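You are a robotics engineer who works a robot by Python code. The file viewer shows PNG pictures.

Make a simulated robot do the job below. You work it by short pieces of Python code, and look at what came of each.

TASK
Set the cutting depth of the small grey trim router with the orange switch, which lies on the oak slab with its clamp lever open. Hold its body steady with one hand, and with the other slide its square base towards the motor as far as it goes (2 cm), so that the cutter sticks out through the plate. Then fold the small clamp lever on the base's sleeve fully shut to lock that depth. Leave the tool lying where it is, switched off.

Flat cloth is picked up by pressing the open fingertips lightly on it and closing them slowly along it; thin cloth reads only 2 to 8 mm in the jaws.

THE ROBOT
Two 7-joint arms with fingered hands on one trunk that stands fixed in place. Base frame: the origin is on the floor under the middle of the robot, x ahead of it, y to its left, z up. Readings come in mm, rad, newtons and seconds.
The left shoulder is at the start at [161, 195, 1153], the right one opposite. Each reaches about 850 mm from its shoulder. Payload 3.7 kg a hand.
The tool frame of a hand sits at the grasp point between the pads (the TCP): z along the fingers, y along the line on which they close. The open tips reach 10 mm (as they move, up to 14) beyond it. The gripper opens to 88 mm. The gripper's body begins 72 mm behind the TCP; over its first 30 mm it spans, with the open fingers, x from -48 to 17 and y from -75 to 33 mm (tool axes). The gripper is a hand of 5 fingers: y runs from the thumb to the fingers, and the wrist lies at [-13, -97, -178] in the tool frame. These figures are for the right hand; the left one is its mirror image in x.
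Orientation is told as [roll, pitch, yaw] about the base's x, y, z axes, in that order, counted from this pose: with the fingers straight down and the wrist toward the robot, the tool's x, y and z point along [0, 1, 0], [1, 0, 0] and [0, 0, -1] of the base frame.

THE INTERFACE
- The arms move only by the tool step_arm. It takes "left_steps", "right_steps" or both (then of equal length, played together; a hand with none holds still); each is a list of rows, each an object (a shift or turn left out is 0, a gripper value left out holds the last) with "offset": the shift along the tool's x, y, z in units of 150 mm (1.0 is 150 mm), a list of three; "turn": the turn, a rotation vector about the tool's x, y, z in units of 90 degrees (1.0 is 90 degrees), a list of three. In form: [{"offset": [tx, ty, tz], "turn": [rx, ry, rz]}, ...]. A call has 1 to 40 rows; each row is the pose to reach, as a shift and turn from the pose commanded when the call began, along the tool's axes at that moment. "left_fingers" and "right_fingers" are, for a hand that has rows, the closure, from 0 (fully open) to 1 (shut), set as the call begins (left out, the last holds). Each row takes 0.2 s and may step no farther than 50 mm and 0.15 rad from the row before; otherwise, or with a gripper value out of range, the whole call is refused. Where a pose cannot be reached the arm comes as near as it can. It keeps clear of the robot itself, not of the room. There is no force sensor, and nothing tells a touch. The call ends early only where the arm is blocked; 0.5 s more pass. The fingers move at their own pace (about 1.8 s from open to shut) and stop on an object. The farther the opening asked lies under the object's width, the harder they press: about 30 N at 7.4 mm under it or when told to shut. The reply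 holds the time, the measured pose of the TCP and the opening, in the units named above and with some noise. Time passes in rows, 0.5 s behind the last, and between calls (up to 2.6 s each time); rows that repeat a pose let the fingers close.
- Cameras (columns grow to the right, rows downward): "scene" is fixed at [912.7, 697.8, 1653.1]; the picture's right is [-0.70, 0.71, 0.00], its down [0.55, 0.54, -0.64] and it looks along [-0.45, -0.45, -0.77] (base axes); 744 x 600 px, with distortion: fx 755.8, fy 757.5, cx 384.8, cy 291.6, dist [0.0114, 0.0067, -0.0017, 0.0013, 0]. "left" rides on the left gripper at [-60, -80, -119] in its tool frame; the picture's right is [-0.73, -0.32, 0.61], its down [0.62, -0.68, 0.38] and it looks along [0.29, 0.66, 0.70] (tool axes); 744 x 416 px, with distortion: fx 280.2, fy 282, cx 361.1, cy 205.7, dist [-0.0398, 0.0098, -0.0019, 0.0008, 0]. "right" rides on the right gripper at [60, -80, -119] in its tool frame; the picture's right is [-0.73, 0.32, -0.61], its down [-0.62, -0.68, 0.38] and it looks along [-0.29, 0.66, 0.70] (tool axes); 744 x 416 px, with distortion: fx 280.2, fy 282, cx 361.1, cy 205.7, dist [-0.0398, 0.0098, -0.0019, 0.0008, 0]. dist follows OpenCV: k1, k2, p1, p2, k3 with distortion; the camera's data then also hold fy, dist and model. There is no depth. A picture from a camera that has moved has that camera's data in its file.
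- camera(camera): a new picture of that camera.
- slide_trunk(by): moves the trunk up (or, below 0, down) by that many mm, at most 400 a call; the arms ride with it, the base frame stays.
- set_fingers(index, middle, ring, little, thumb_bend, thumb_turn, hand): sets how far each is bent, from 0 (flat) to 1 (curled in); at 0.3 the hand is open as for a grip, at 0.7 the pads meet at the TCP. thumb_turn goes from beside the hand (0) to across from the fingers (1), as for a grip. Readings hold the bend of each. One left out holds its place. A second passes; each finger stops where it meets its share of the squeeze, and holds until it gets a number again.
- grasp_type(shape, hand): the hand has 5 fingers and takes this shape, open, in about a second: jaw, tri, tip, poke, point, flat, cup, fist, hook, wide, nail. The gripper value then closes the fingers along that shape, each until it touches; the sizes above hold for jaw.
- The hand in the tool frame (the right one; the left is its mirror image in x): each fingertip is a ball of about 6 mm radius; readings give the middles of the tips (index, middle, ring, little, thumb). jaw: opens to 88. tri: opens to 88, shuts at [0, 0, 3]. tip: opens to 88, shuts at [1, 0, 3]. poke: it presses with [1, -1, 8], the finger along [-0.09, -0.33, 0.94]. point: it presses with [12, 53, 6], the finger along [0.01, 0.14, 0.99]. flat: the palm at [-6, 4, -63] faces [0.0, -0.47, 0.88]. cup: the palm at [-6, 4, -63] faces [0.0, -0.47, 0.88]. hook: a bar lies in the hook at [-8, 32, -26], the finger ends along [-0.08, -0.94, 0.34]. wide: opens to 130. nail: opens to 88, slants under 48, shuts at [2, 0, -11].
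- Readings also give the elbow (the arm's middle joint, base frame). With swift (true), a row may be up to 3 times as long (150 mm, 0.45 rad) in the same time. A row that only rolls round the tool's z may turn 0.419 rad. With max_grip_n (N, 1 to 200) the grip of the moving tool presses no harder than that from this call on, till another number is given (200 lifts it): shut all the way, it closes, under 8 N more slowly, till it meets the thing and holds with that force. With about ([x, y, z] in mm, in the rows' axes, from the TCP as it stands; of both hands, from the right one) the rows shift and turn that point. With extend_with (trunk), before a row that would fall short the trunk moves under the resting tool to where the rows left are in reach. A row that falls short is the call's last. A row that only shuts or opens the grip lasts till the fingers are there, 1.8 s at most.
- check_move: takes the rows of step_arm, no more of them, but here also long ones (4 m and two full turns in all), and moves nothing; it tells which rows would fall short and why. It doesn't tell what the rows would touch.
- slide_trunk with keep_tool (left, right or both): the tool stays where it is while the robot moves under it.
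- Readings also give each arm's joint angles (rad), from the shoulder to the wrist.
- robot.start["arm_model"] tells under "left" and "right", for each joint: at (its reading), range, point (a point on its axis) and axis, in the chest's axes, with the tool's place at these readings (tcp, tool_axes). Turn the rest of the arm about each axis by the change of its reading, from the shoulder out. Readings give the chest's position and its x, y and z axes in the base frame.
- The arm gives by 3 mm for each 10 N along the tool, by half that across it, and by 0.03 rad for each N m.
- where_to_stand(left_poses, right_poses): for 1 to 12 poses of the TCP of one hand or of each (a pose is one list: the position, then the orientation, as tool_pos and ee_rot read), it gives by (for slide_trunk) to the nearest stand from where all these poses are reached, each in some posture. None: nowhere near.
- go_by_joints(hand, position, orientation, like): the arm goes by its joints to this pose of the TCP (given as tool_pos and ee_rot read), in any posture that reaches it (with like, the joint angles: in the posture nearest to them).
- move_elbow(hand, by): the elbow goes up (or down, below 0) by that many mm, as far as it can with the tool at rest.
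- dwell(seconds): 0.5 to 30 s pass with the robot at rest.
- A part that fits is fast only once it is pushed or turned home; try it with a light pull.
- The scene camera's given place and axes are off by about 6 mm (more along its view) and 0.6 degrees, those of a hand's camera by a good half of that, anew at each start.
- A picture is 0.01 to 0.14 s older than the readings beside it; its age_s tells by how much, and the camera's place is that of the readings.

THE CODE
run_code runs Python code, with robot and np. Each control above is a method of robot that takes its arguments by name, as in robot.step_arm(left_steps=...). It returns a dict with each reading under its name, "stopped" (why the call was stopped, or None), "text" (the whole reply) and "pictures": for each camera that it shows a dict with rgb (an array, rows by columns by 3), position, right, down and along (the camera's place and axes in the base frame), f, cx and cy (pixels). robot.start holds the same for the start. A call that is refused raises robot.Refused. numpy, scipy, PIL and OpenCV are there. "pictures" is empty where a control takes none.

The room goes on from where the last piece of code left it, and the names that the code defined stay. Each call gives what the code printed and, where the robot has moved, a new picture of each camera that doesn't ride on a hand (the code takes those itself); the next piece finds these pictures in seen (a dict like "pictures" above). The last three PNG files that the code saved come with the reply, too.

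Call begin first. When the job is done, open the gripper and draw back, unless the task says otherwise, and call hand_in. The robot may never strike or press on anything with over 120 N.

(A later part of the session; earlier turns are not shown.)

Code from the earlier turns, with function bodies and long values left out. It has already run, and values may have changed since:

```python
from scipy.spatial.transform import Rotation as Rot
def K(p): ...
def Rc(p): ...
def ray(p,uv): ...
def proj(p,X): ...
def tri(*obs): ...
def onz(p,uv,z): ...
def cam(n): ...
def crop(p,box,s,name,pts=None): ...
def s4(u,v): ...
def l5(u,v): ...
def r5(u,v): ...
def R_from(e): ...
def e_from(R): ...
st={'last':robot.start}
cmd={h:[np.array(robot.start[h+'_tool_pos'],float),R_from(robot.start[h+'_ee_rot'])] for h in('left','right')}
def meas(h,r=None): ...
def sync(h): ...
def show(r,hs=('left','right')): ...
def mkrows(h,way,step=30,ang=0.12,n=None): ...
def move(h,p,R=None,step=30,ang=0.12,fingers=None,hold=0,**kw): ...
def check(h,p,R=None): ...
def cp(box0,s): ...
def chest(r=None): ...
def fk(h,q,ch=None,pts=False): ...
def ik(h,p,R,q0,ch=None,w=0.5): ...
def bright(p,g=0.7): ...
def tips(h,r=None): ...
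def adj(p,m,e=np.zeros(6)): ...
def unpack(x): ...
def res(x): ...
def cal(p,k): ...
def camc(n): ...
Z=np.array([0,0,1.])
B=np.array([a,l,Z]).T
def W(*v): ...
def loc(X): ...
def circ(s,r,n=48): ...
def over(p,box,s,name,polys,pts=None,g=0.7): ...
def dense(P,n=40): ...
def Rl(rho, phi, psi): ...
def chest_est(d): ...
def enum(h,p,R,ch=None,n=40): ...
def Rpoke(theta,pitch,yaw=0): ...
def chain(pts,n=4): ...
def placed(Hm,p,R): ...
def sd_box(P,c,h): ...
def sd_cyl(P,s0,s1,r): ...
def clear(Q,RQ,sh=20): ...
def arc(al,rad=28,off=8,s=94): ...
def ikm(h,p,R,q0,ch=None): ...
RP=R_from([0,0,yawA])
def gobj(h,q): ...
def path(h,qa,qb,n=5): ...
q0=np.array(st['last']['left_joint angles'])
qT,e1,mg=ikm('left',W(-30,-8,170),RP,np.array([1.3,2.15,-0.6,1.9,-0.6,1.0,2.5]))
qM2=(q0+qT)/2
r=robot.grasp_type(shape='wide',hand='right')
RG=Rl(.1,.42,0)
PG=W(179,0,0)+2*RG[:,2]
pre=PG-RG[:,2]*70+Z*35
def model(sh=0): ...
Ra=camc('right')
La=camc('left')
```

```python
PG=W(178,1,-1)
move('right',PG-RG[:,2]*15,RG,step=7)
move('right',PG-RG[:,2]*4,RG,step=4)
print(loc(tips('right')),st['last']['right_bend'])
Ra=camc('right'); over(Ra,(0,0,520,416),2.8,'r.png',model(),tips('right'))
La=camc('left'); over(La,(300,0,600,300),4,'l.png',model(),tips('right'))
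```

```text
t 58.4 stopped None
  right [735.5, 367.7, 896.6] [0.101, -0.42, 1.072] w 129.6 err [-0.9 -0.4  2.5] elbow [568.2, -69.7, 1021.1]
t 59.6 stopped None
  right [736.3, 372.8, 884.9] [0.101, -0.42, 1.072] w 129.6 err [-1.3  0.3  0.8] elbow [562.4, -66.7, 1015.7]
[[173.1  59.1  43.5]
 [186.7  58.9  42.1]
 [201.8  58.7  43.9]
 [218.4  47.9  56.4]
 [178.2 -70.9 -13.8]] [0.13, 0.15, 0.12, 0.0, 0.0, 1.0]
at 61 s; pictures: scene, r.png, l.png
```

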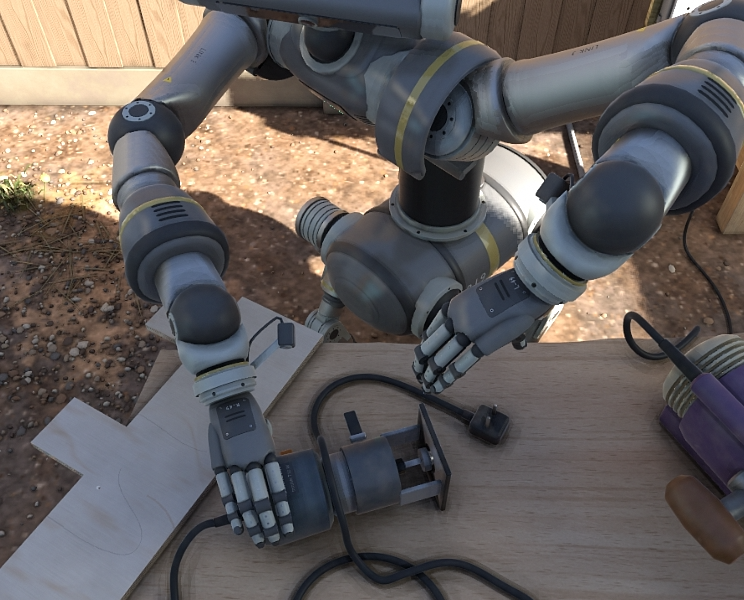

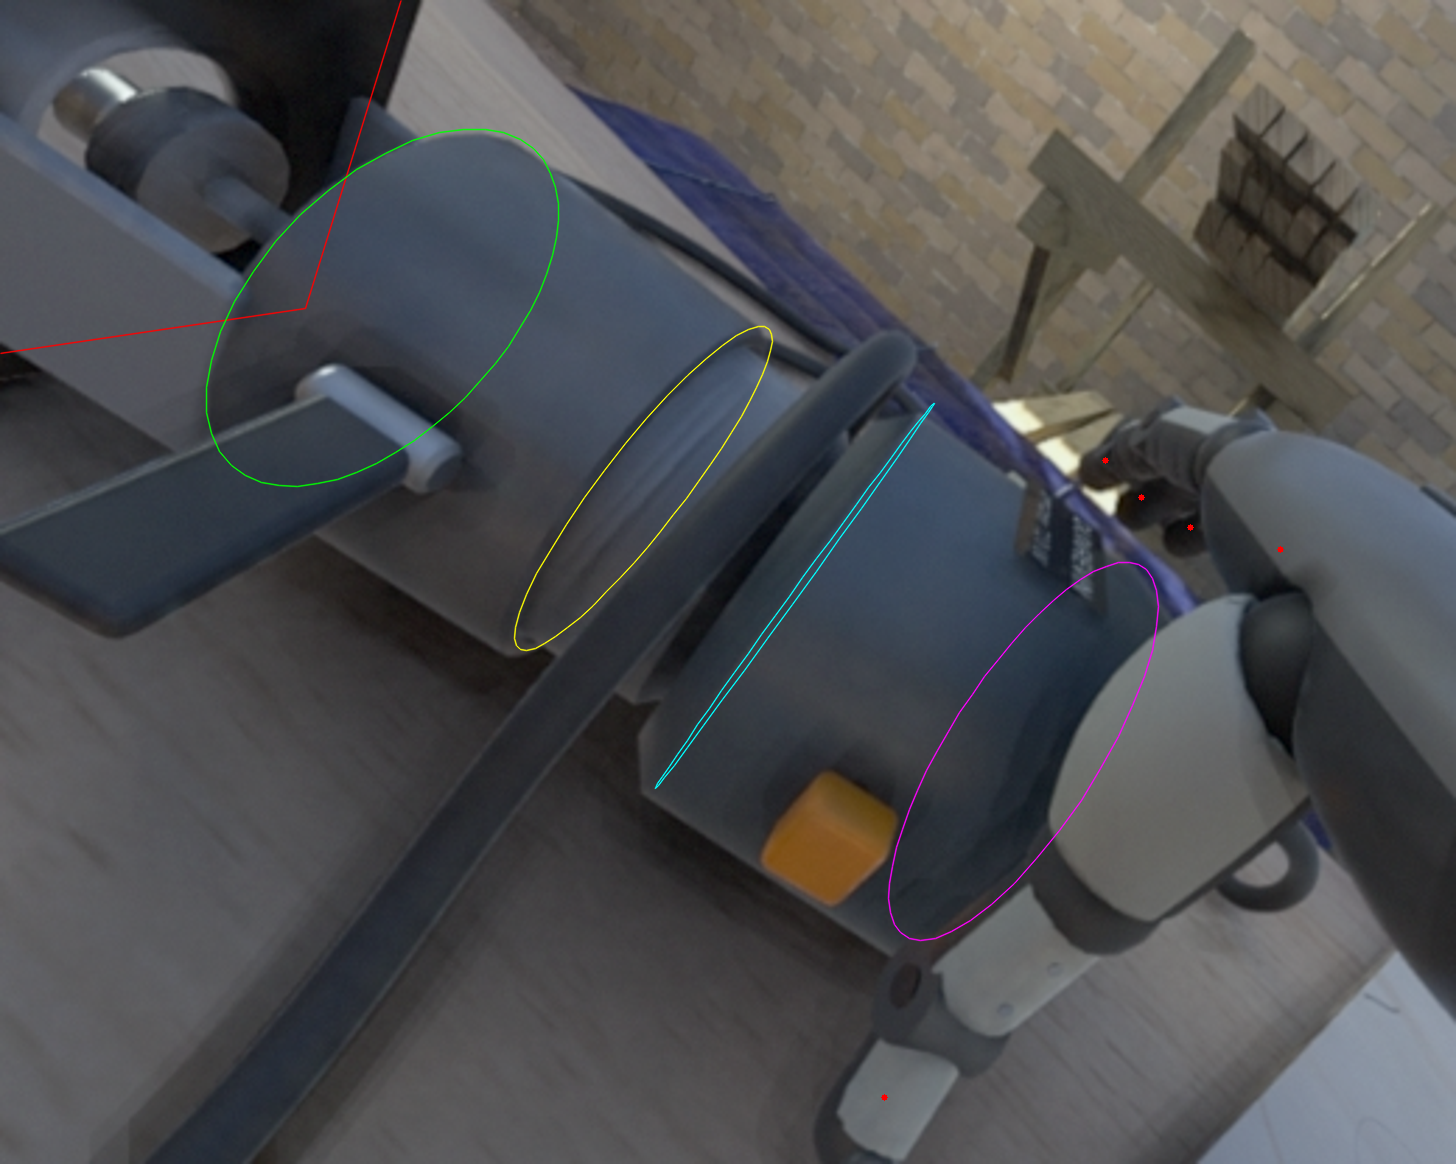

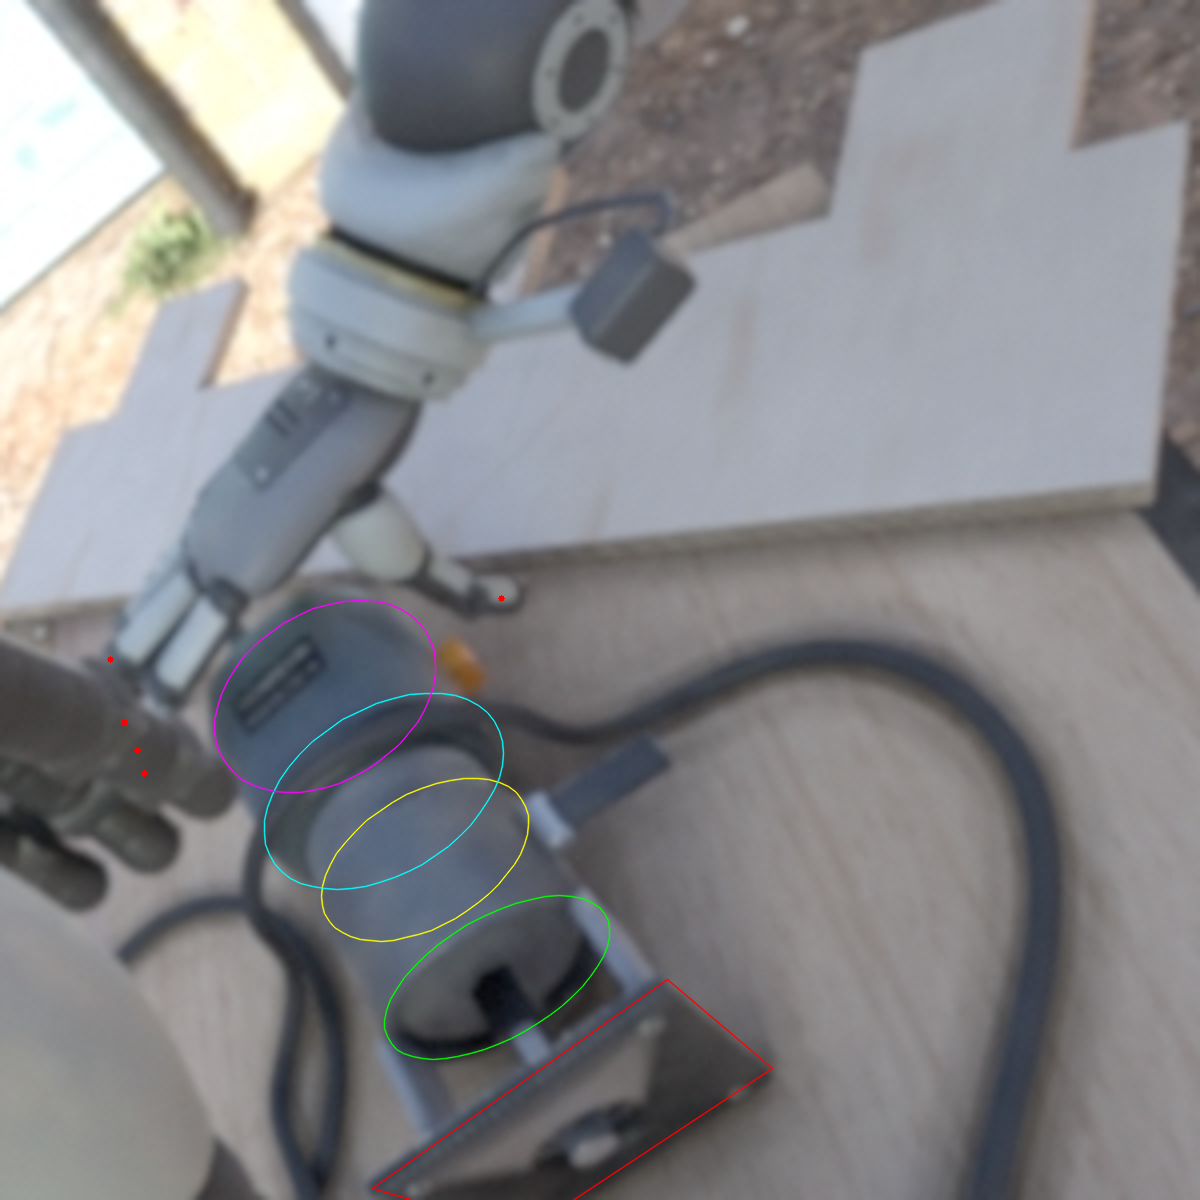

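```python
PG=W(177,1,-1)
r=move('right',PG-RG[:,2]*1,RG,step=4,fingers=0.25,hold=4)
print(loc(tips('right')),r['right_bend'],r['right_fingertips'])
Ra=camc('right'); over(Ra,(0,0,520,416),2.8,'r.png',[],tips('right'))
La=camc('left'); over(La,(300,60,520,260),5,'l.png',[],tips('right'))
```

```text
t 64.0 stopped None
  right [735.6, 374.7, 882.9] [0.101, -0.42, 1.072] w 99.9 err [-1.4  0.5  1.6] elbow [562.6, -63.5, 1015.6]
[[170.7  49.5  23.4]
 [184.5  51.4  22.3]
 [198.   50.2  23.1]
 [213.3  40.3  36.2]
 [175.8 -49.5 -20.3]] [0.28, 0.27, 0.27, 0.26, 0.12, 1.0] [[5.0, 53.9, 0.5], [-8.9, 55.2, 0.9], [-22.2, 54.4, -1.7], [-35.9, 50.7, -19.1], [-0.2, -54.4, -0.5]]
at 65 s; pictures: scene, r.png, l.png
```

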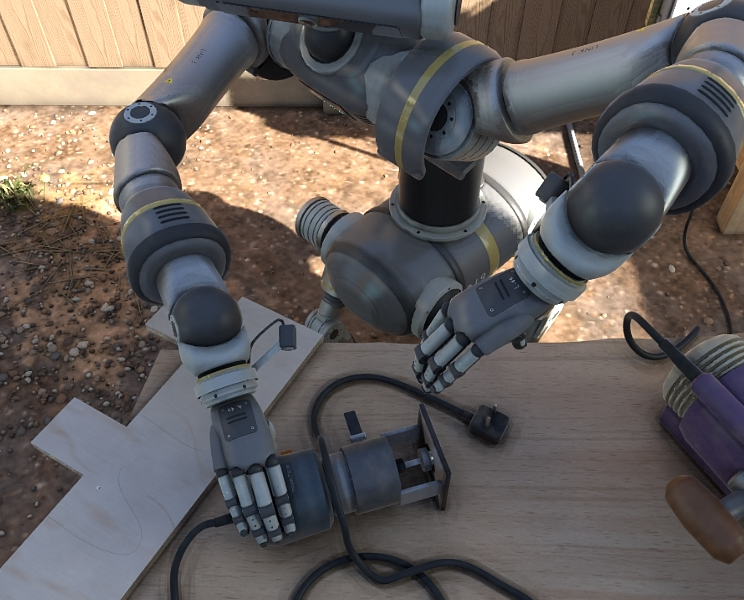

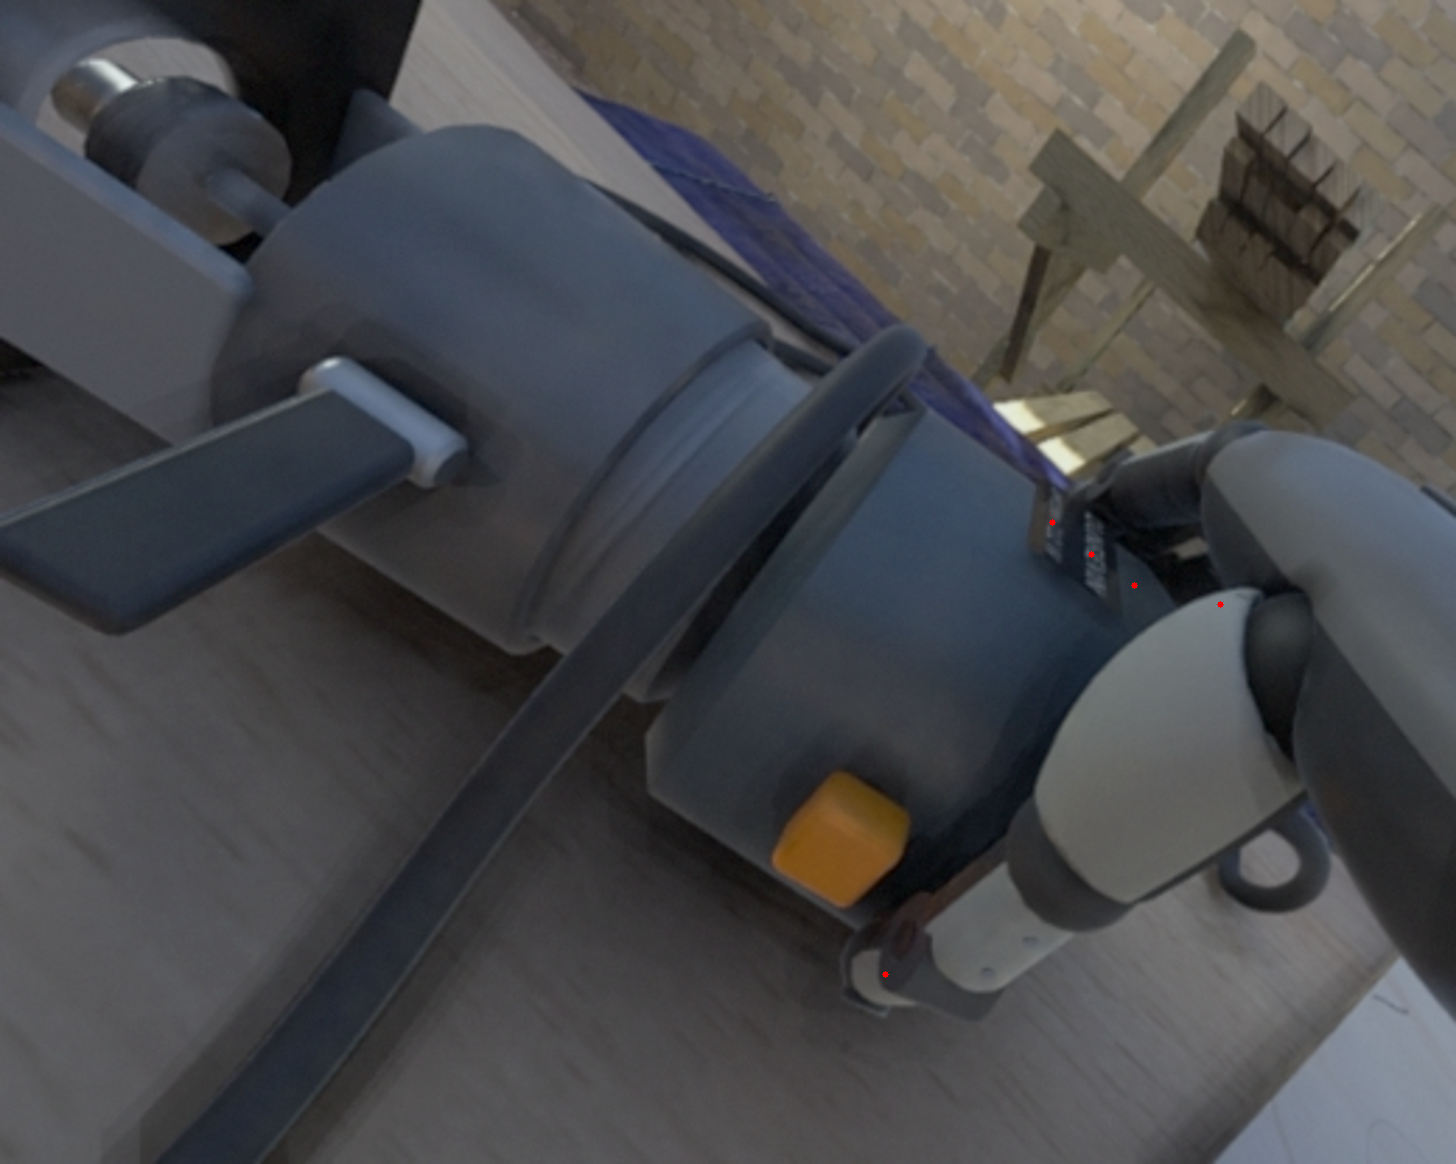

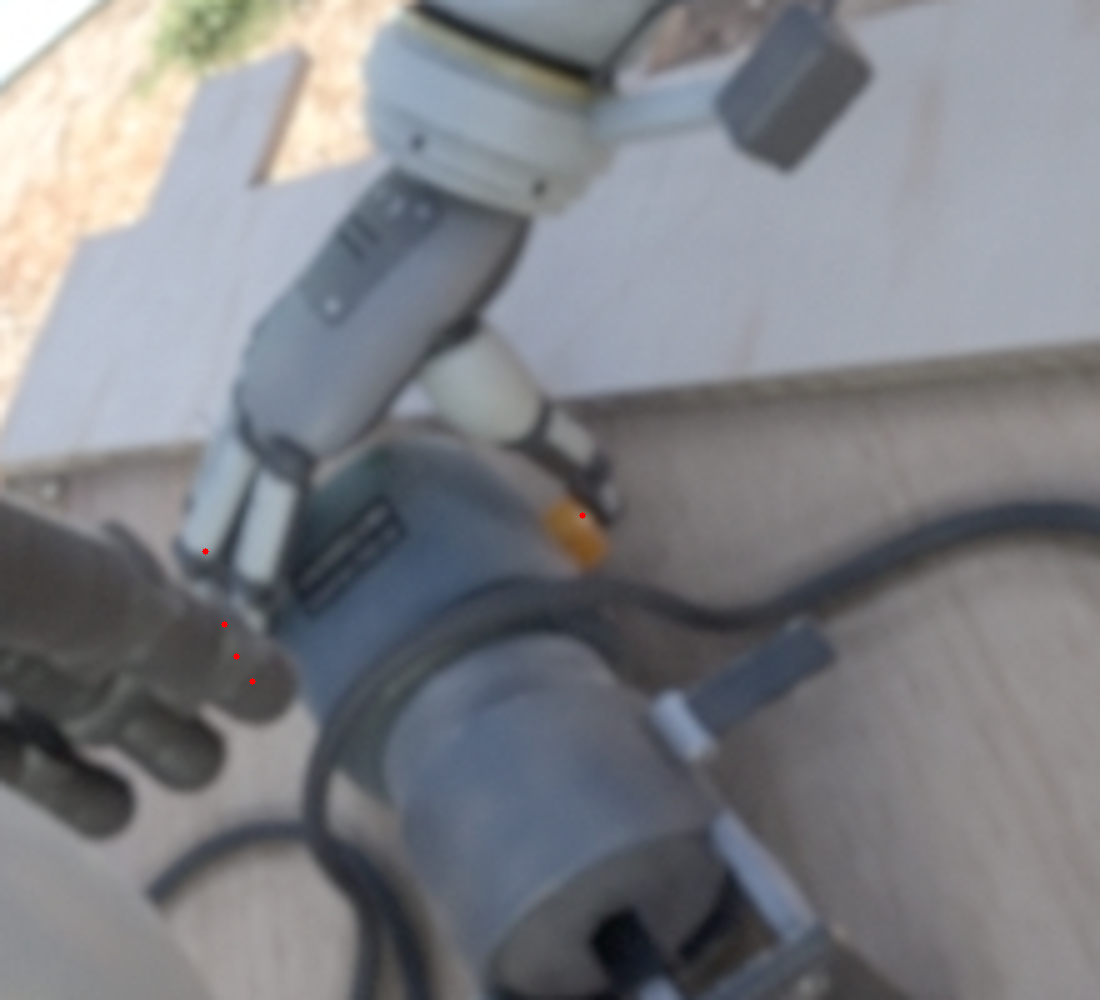

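```python
r=move('right',cmd['right'][0],RG,fingers=0.43,hold=6)
print(loc(tips('right')),r['right_bend'],r['right_fingertips'])
Ra=camc('right'); over(Ra,(0,0,520,416),2.8,'r.png',model(),tips('right'))
Sa=camc('scene'); over(Sa,(190,380,470,570),5,'s.png',model(),tips('right'))
```

```text
t 69.2 stopped None
  right [736.3, 374.3, 886.0] [0.104, -0.417, 1.075] w 82.2 err [-0.7  0.1  4.7] elbow [563.2, -62.4, 1017.8]
[[172.   49.   25.5]
 [185.4  45.   18.3]
 [198.9  43.1  20.9]
 [214.1  36.3  30.8]
 [176.5 -41.7 -16.4]] [0.27, 0.34, 0.34, 0.37, 0.31, 0.97] [[4.3, 53.0, 1.0], [-9.6, 46.4, 4.5], [-22.7, 45.7, 0.0], [-36.5, 43.5, -13.3], [-0.2, -46.9, 2.1]]
at 70 s; pictures: scene, r.png, s.png
```

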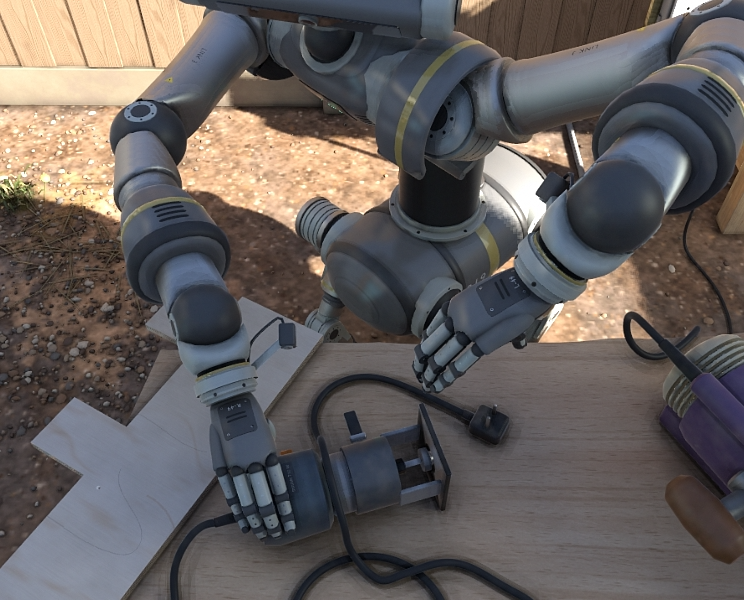

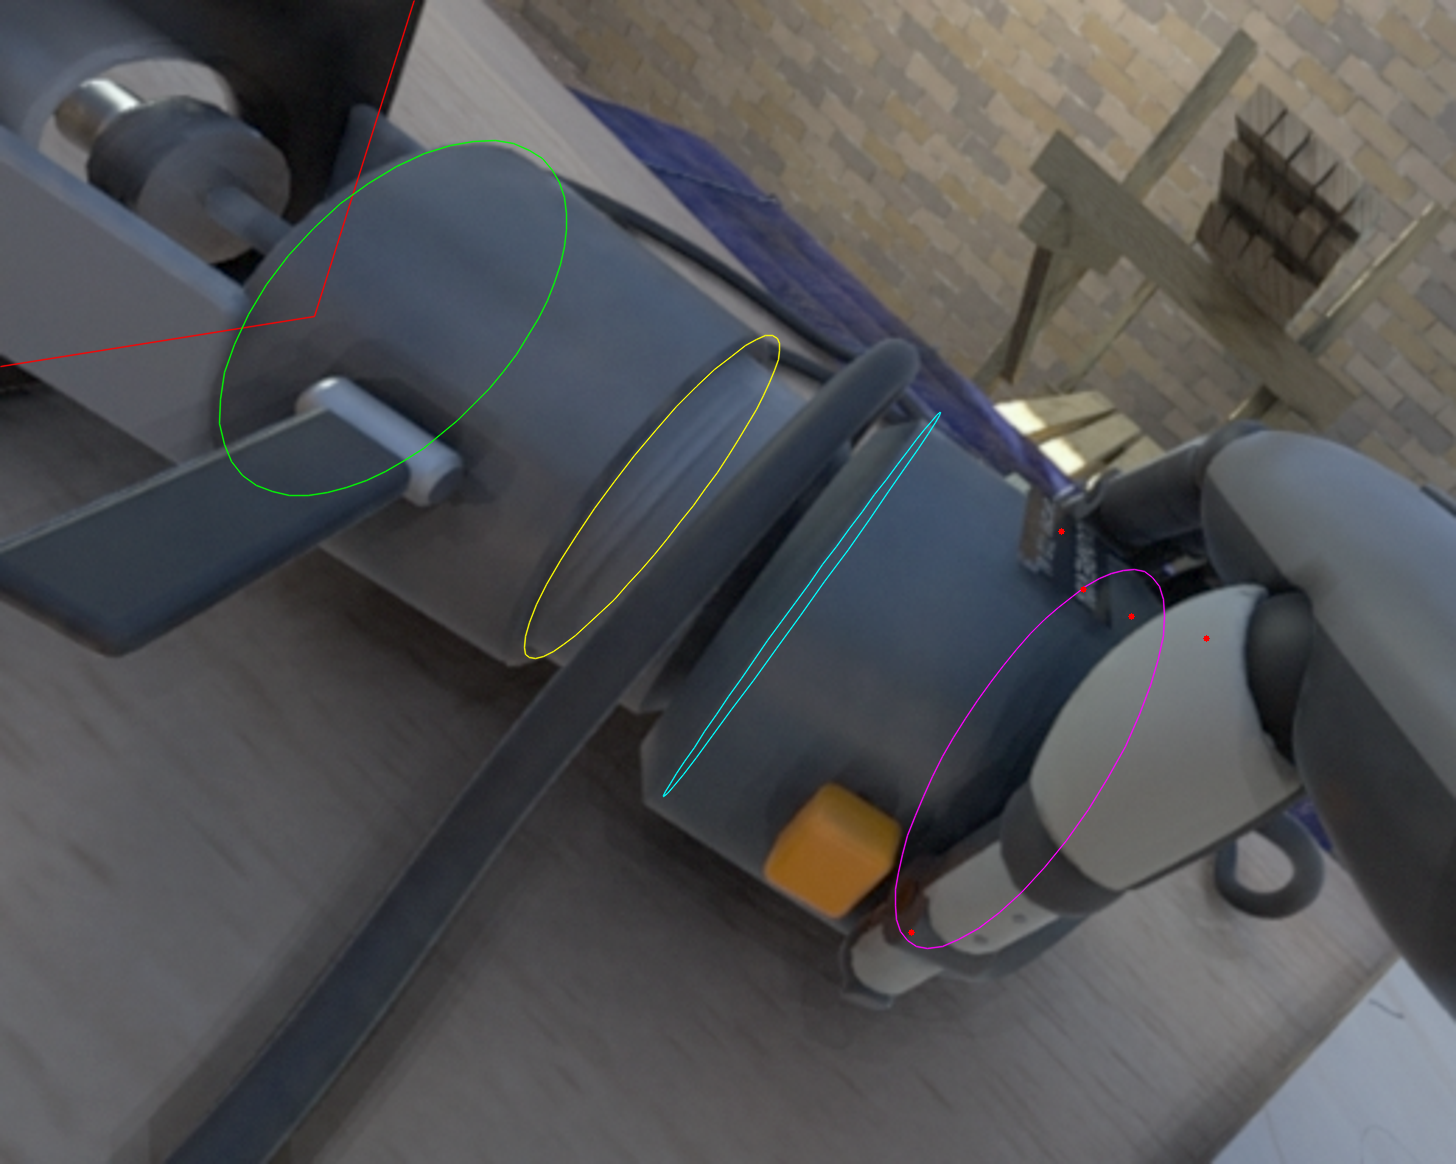

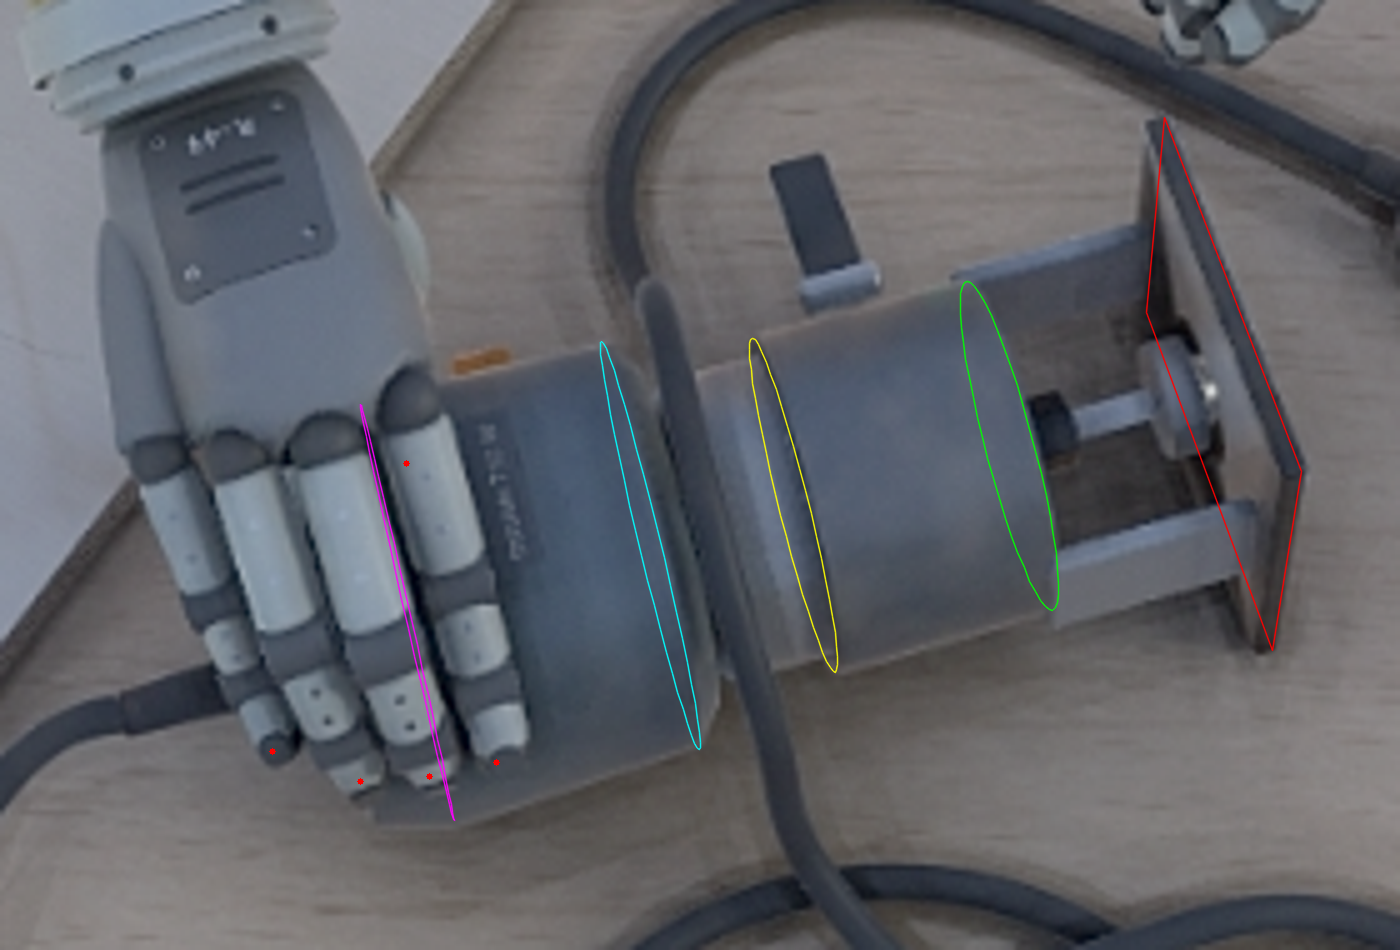

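```python
r=move('left',W(2.5,0,110),RP,step=20,fingers=0.64)
r=move('left',W(2.5,0,62),RP,step=12)
print(loc(tips('left')),r['left_joint angles'])
La=camc('left'); over(La,(250,0,744,416),2.8,'l.png',model(),tips('left'))
Sa=camc('scene'); over(Sa,(280,330,560,570),4,'s.png',model(),tips('left'))
```

```text
t 73.6 stopped None
  left [580.8, 458.5, 992.0] [0.002, -0.003, -0.499] w 36.7 err [-2.5  1.5  0.6] elbow [196.9, 473.0, 1197.2]
t 74.8 stopped None
  left [581.0, 457.5, 944.1] [0.002, -0.004, -0.499] w 33.1 err [-2.3  0.5  0.7] elbow [204.3, 483.9, 1187.7]
[[ 22.2  -6.3  59.4]
 [ 22.4   8.1  60.1]
 [ 23.   22.4  63.5]
 [ 24.8  34.9  72.7]
 [-23.2  -0.6  61.1]] [1.248, 2.149, -0.639, 1.929, -0.684, 0.782, 2.407]
at 75 s; pictures: scene, l.png, s.png
```

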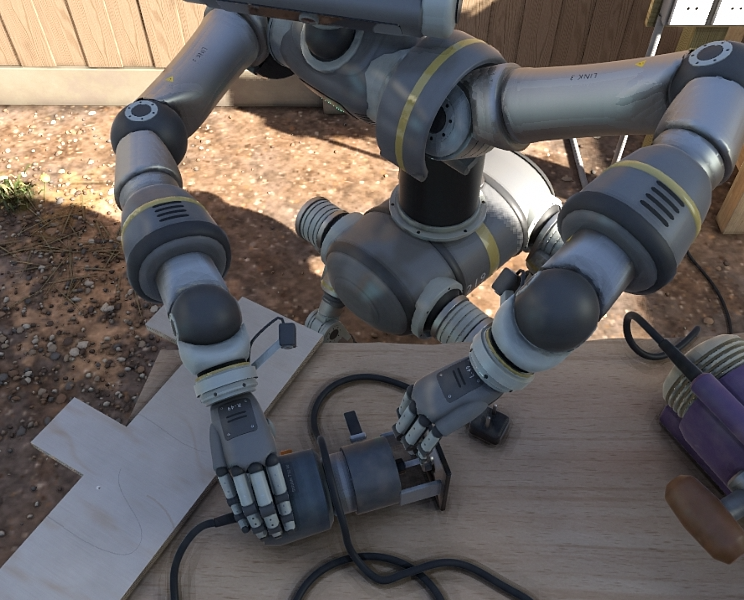

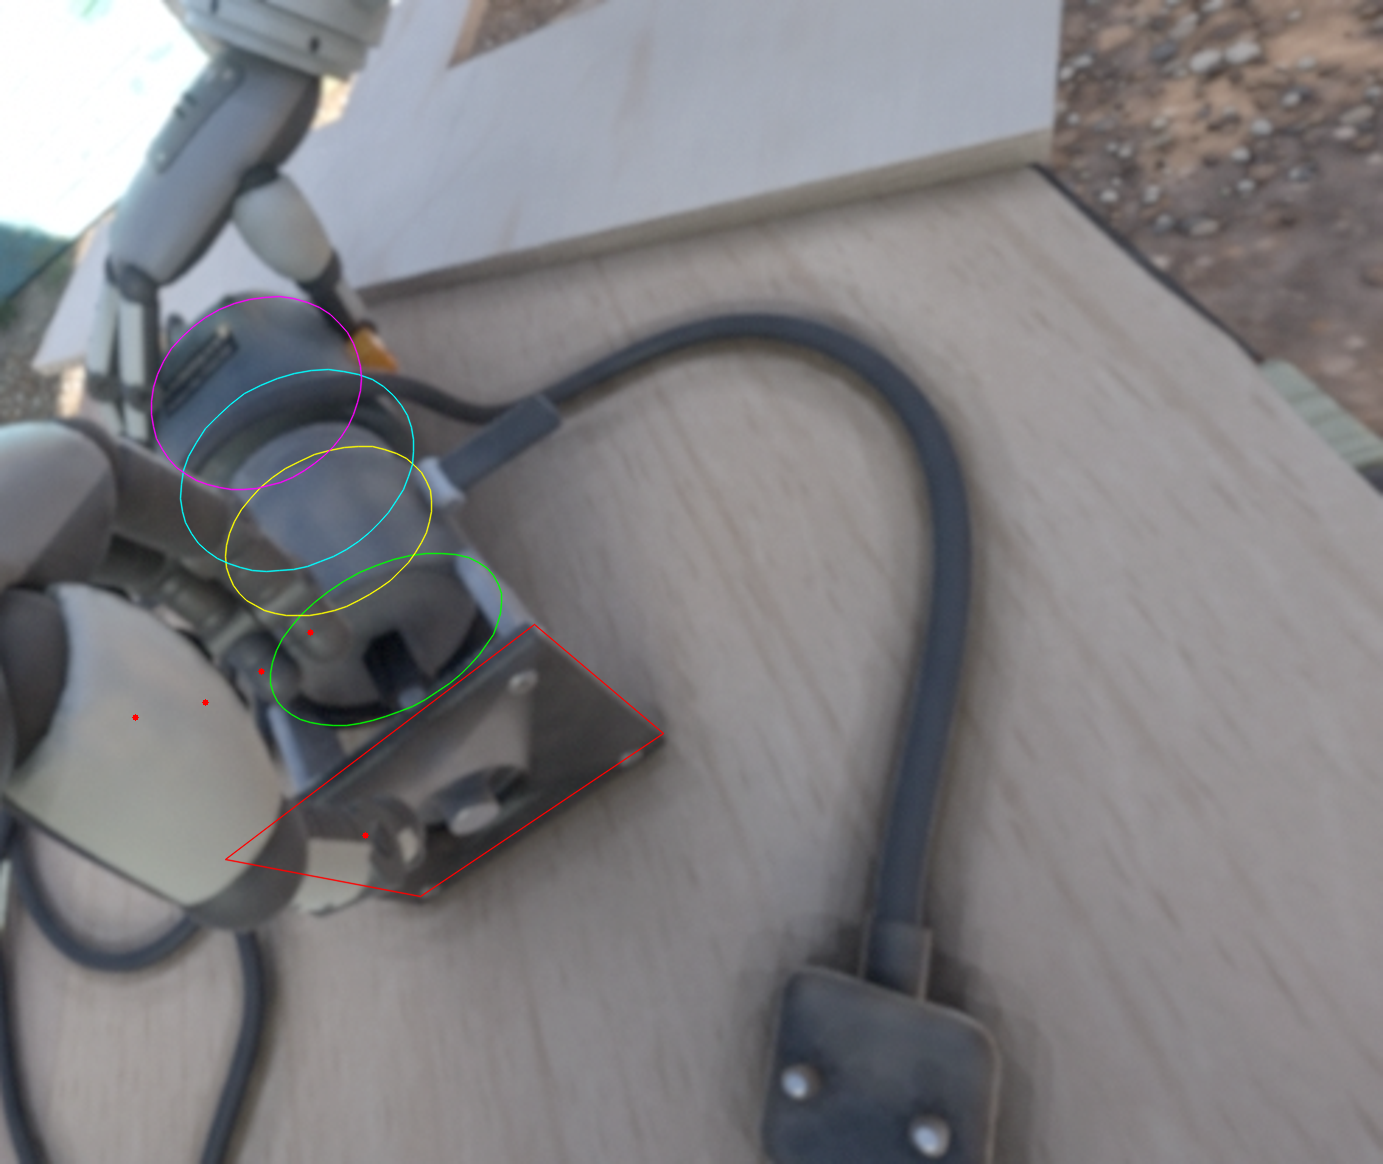

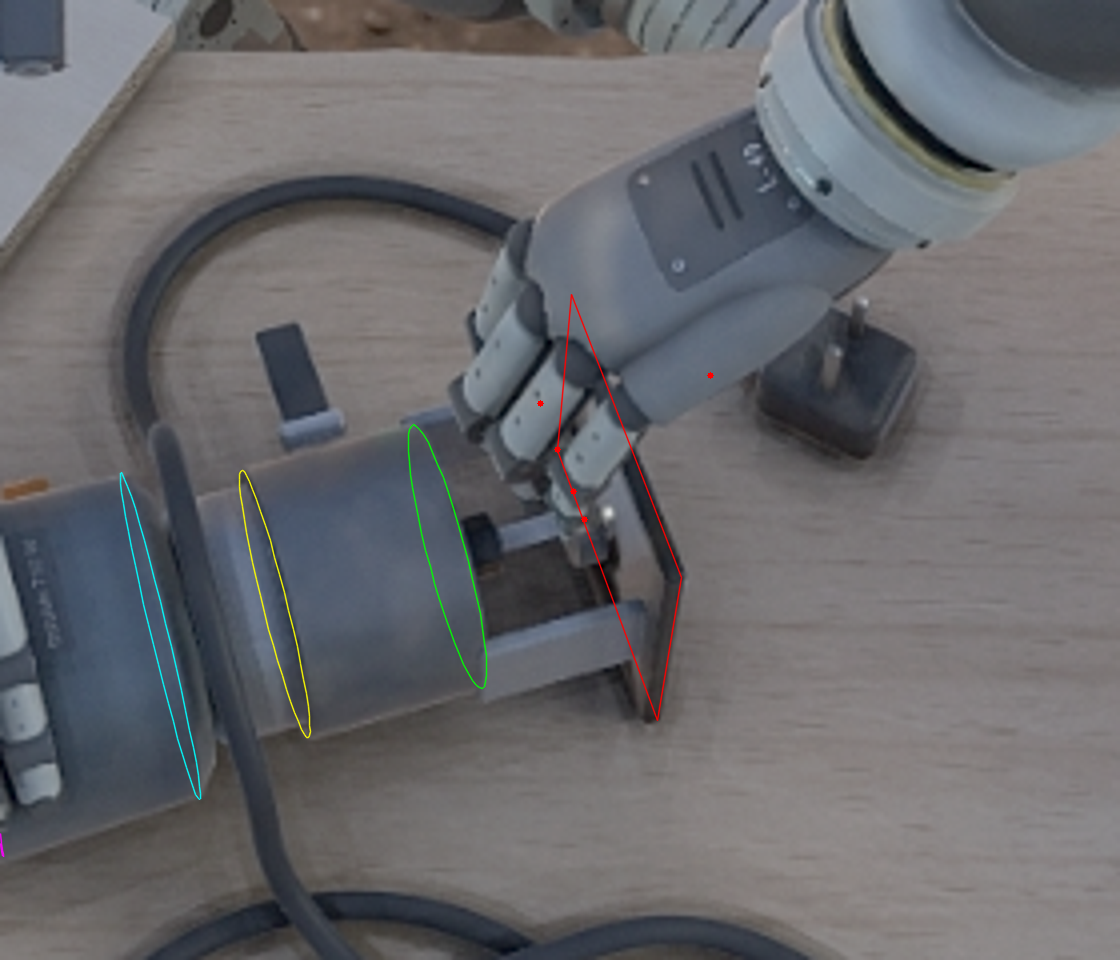

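```python
r=move('left',W(4,0,31),RP,step=8)
print(loc(tips('left')))
r=move('left',W(4,0,31),RP,fingers=1.0,hold=5,max_grip_n=25)
print(loc(tips('left')),r['left_fingertips']); show(r)
Rb=camc('right'); over(Rb,(0,0,520,416),2.8,'r.png',model(),tips('left'))
La=camc('left'); over(La,(250,60,600,416),3.5,'l.png',model(),tips('left'))
```

```text
t 76.0 stopped None
  left [583.3, 455.8, 912.2] [0.002, -0.003, -0.499] w 33.1 err [-1.3 -0.4 -0.2] elbow [208.9, 489.0, 1174.9]
[[ 25.1  -6.6  27.5]
 [ 25.2   7.7  28.1]
 [ 25.8  22.   31.6]
 [ 27.6  34.5  40.8]
 [-20.3  -1.   29.2]]
t 78.5 stopped None
  left [583.9, 454.3, 913.1] [0.003, -0.004, -0.503] w 0.1 err [-0.7 -1.9  0.7] elbow [209.8, 489.1, 1178.2]
[[ 7.5 -7.7 27. ]
 [ 8.6  6.5 29.1]
 [ 8.9 21.2 30.7]
 [ 7.5 34.2 41.5]
 [-5.4 -2.9 29.1]] [[-5.6, 3.2, 4.7], [8.6, 4.2, 2.6], [23.3, 4.4, 1.0], [36.3, 3.0, -9.7], [-0.9, -9.7, 2.5]]
t 78.5 stopped None
  left [583.9, 454.3, 913.1] [0.003, -0.004, -0.503] w 0.1 err [-0.7 -1.9  0.7] elbow [209.8, 489.1, 1178.2]
  right [736.1, 374.0, 885.9] [0.104, -0.418, 1.075] w 82.8 err [-0.9 -0.2  4.6] elbow [561.5, -61.6, 1014.9]
at 79 s; pictures: scene, r.png, l.png
```

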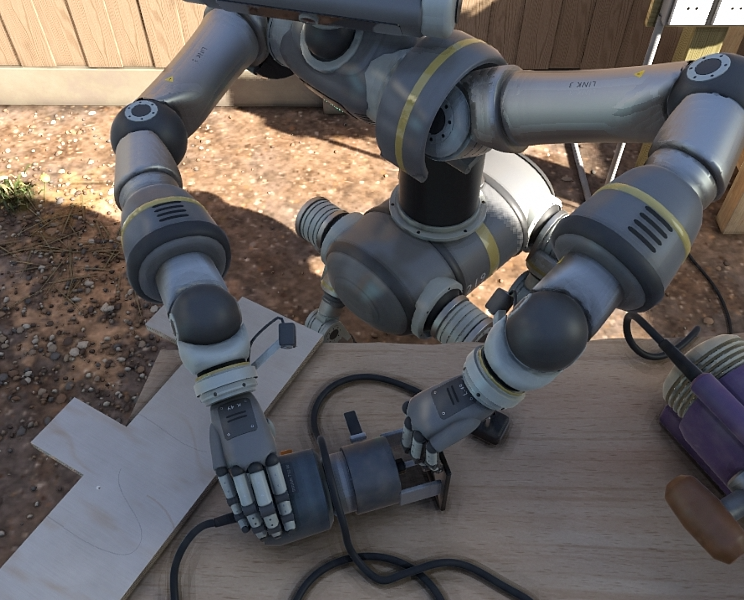

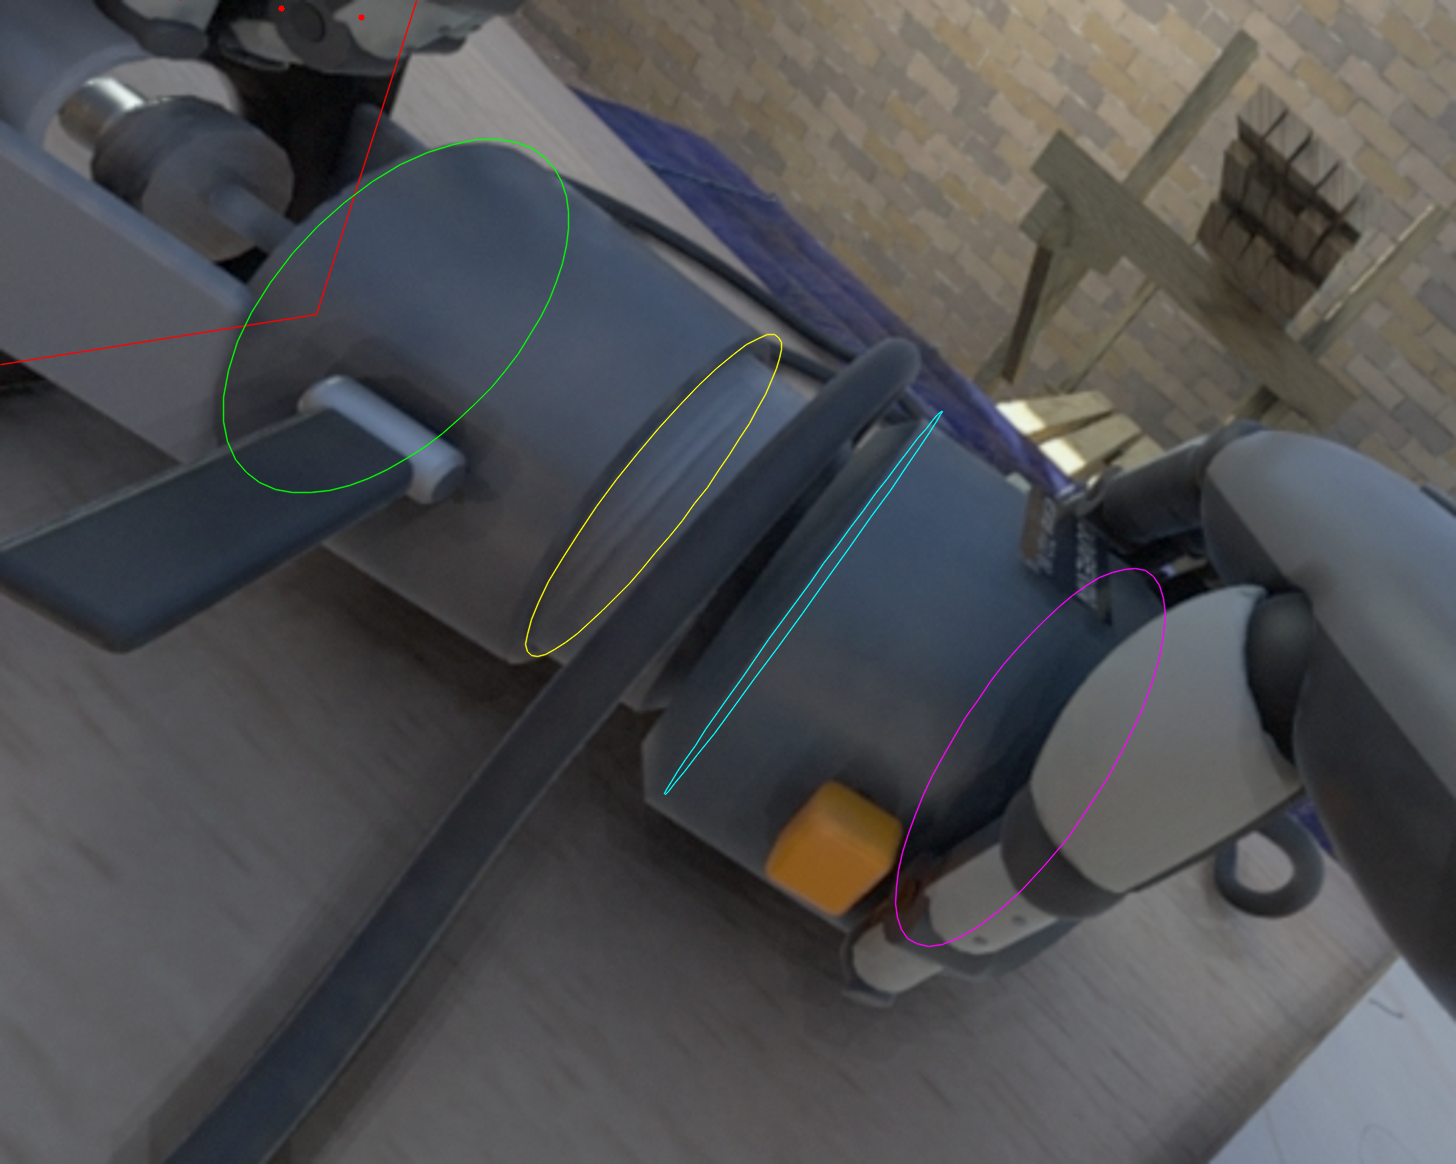

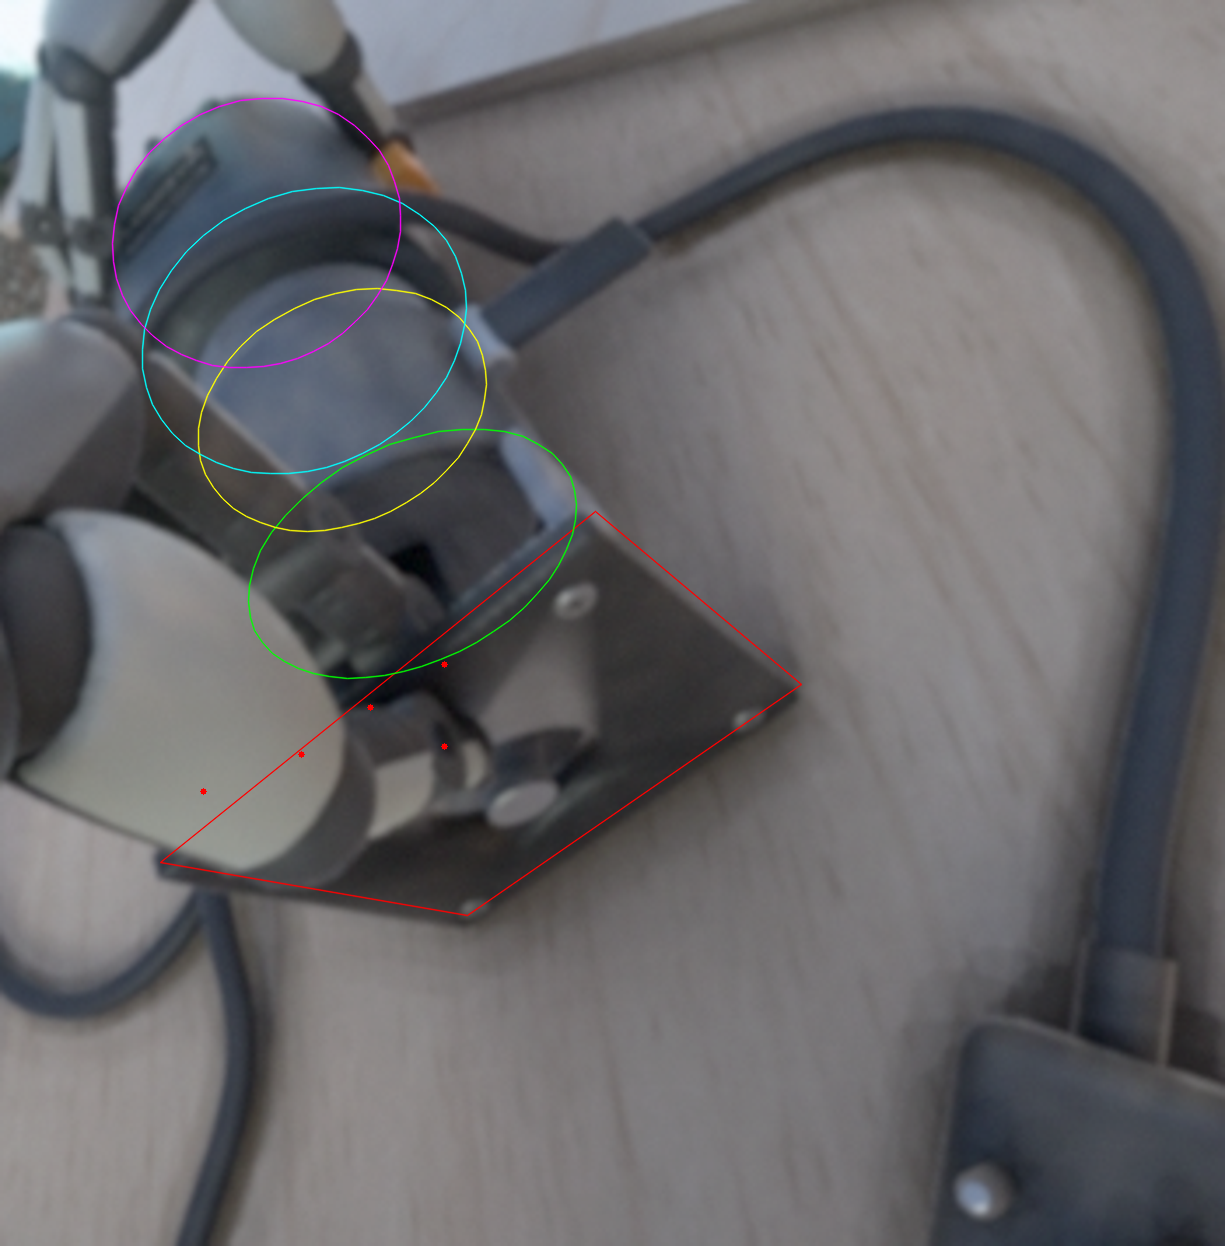

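```python
def state():
    r=st['last']
    for h in('left','right'):
        p,R=meas(h); print('  ',h,'loc',loc(p),'err',(p-cmd[h][0])@B,'rot',(Rot.from_matrix(R@cmd[h][1].T).as_rotvec()@B).round(3).tolist(),'tips',loc(tips(h))[[0,1,4]].round(1).tolist())
r=move('left',W(14,0,31),RP,step=2); state()
Rc1=camc('right'); over(Rc1,(0,0,520,416),2.8,'r.png',model(10))
Sa=camc('scene'); over(Sa,(230,380,470,570),5,'s.png',model(10))
```

```text
t 79.8 stopped None
  left [591.3, 452.1, 912.2] [0.003, 0.002, -0.501] w 0.1 err [-2.1  0.6 -0.2] elbow [214.8, 489.9, 1176.9]
   left loc [11.9 -0.5 30.8] err [-2.1 -0.5 -0.2] rot [0.003, 0.002, -0.004] tips [[12.5, -6.5, 27.6], [13.8, 10.4, 27.1], [0.4, -1.1, 27.8]]
   right loc [176.5  -0.1   4.7] err [-0.6 -0.7  4.8] rot [-0.003, 0.004, 0.001] tips [[171.8, 46.5, 25.2], [186.1, 43.3, 18.8], [176.4, -41.0, -15.8]]
at 80 s; pictures: scene, r.png, s.png
```

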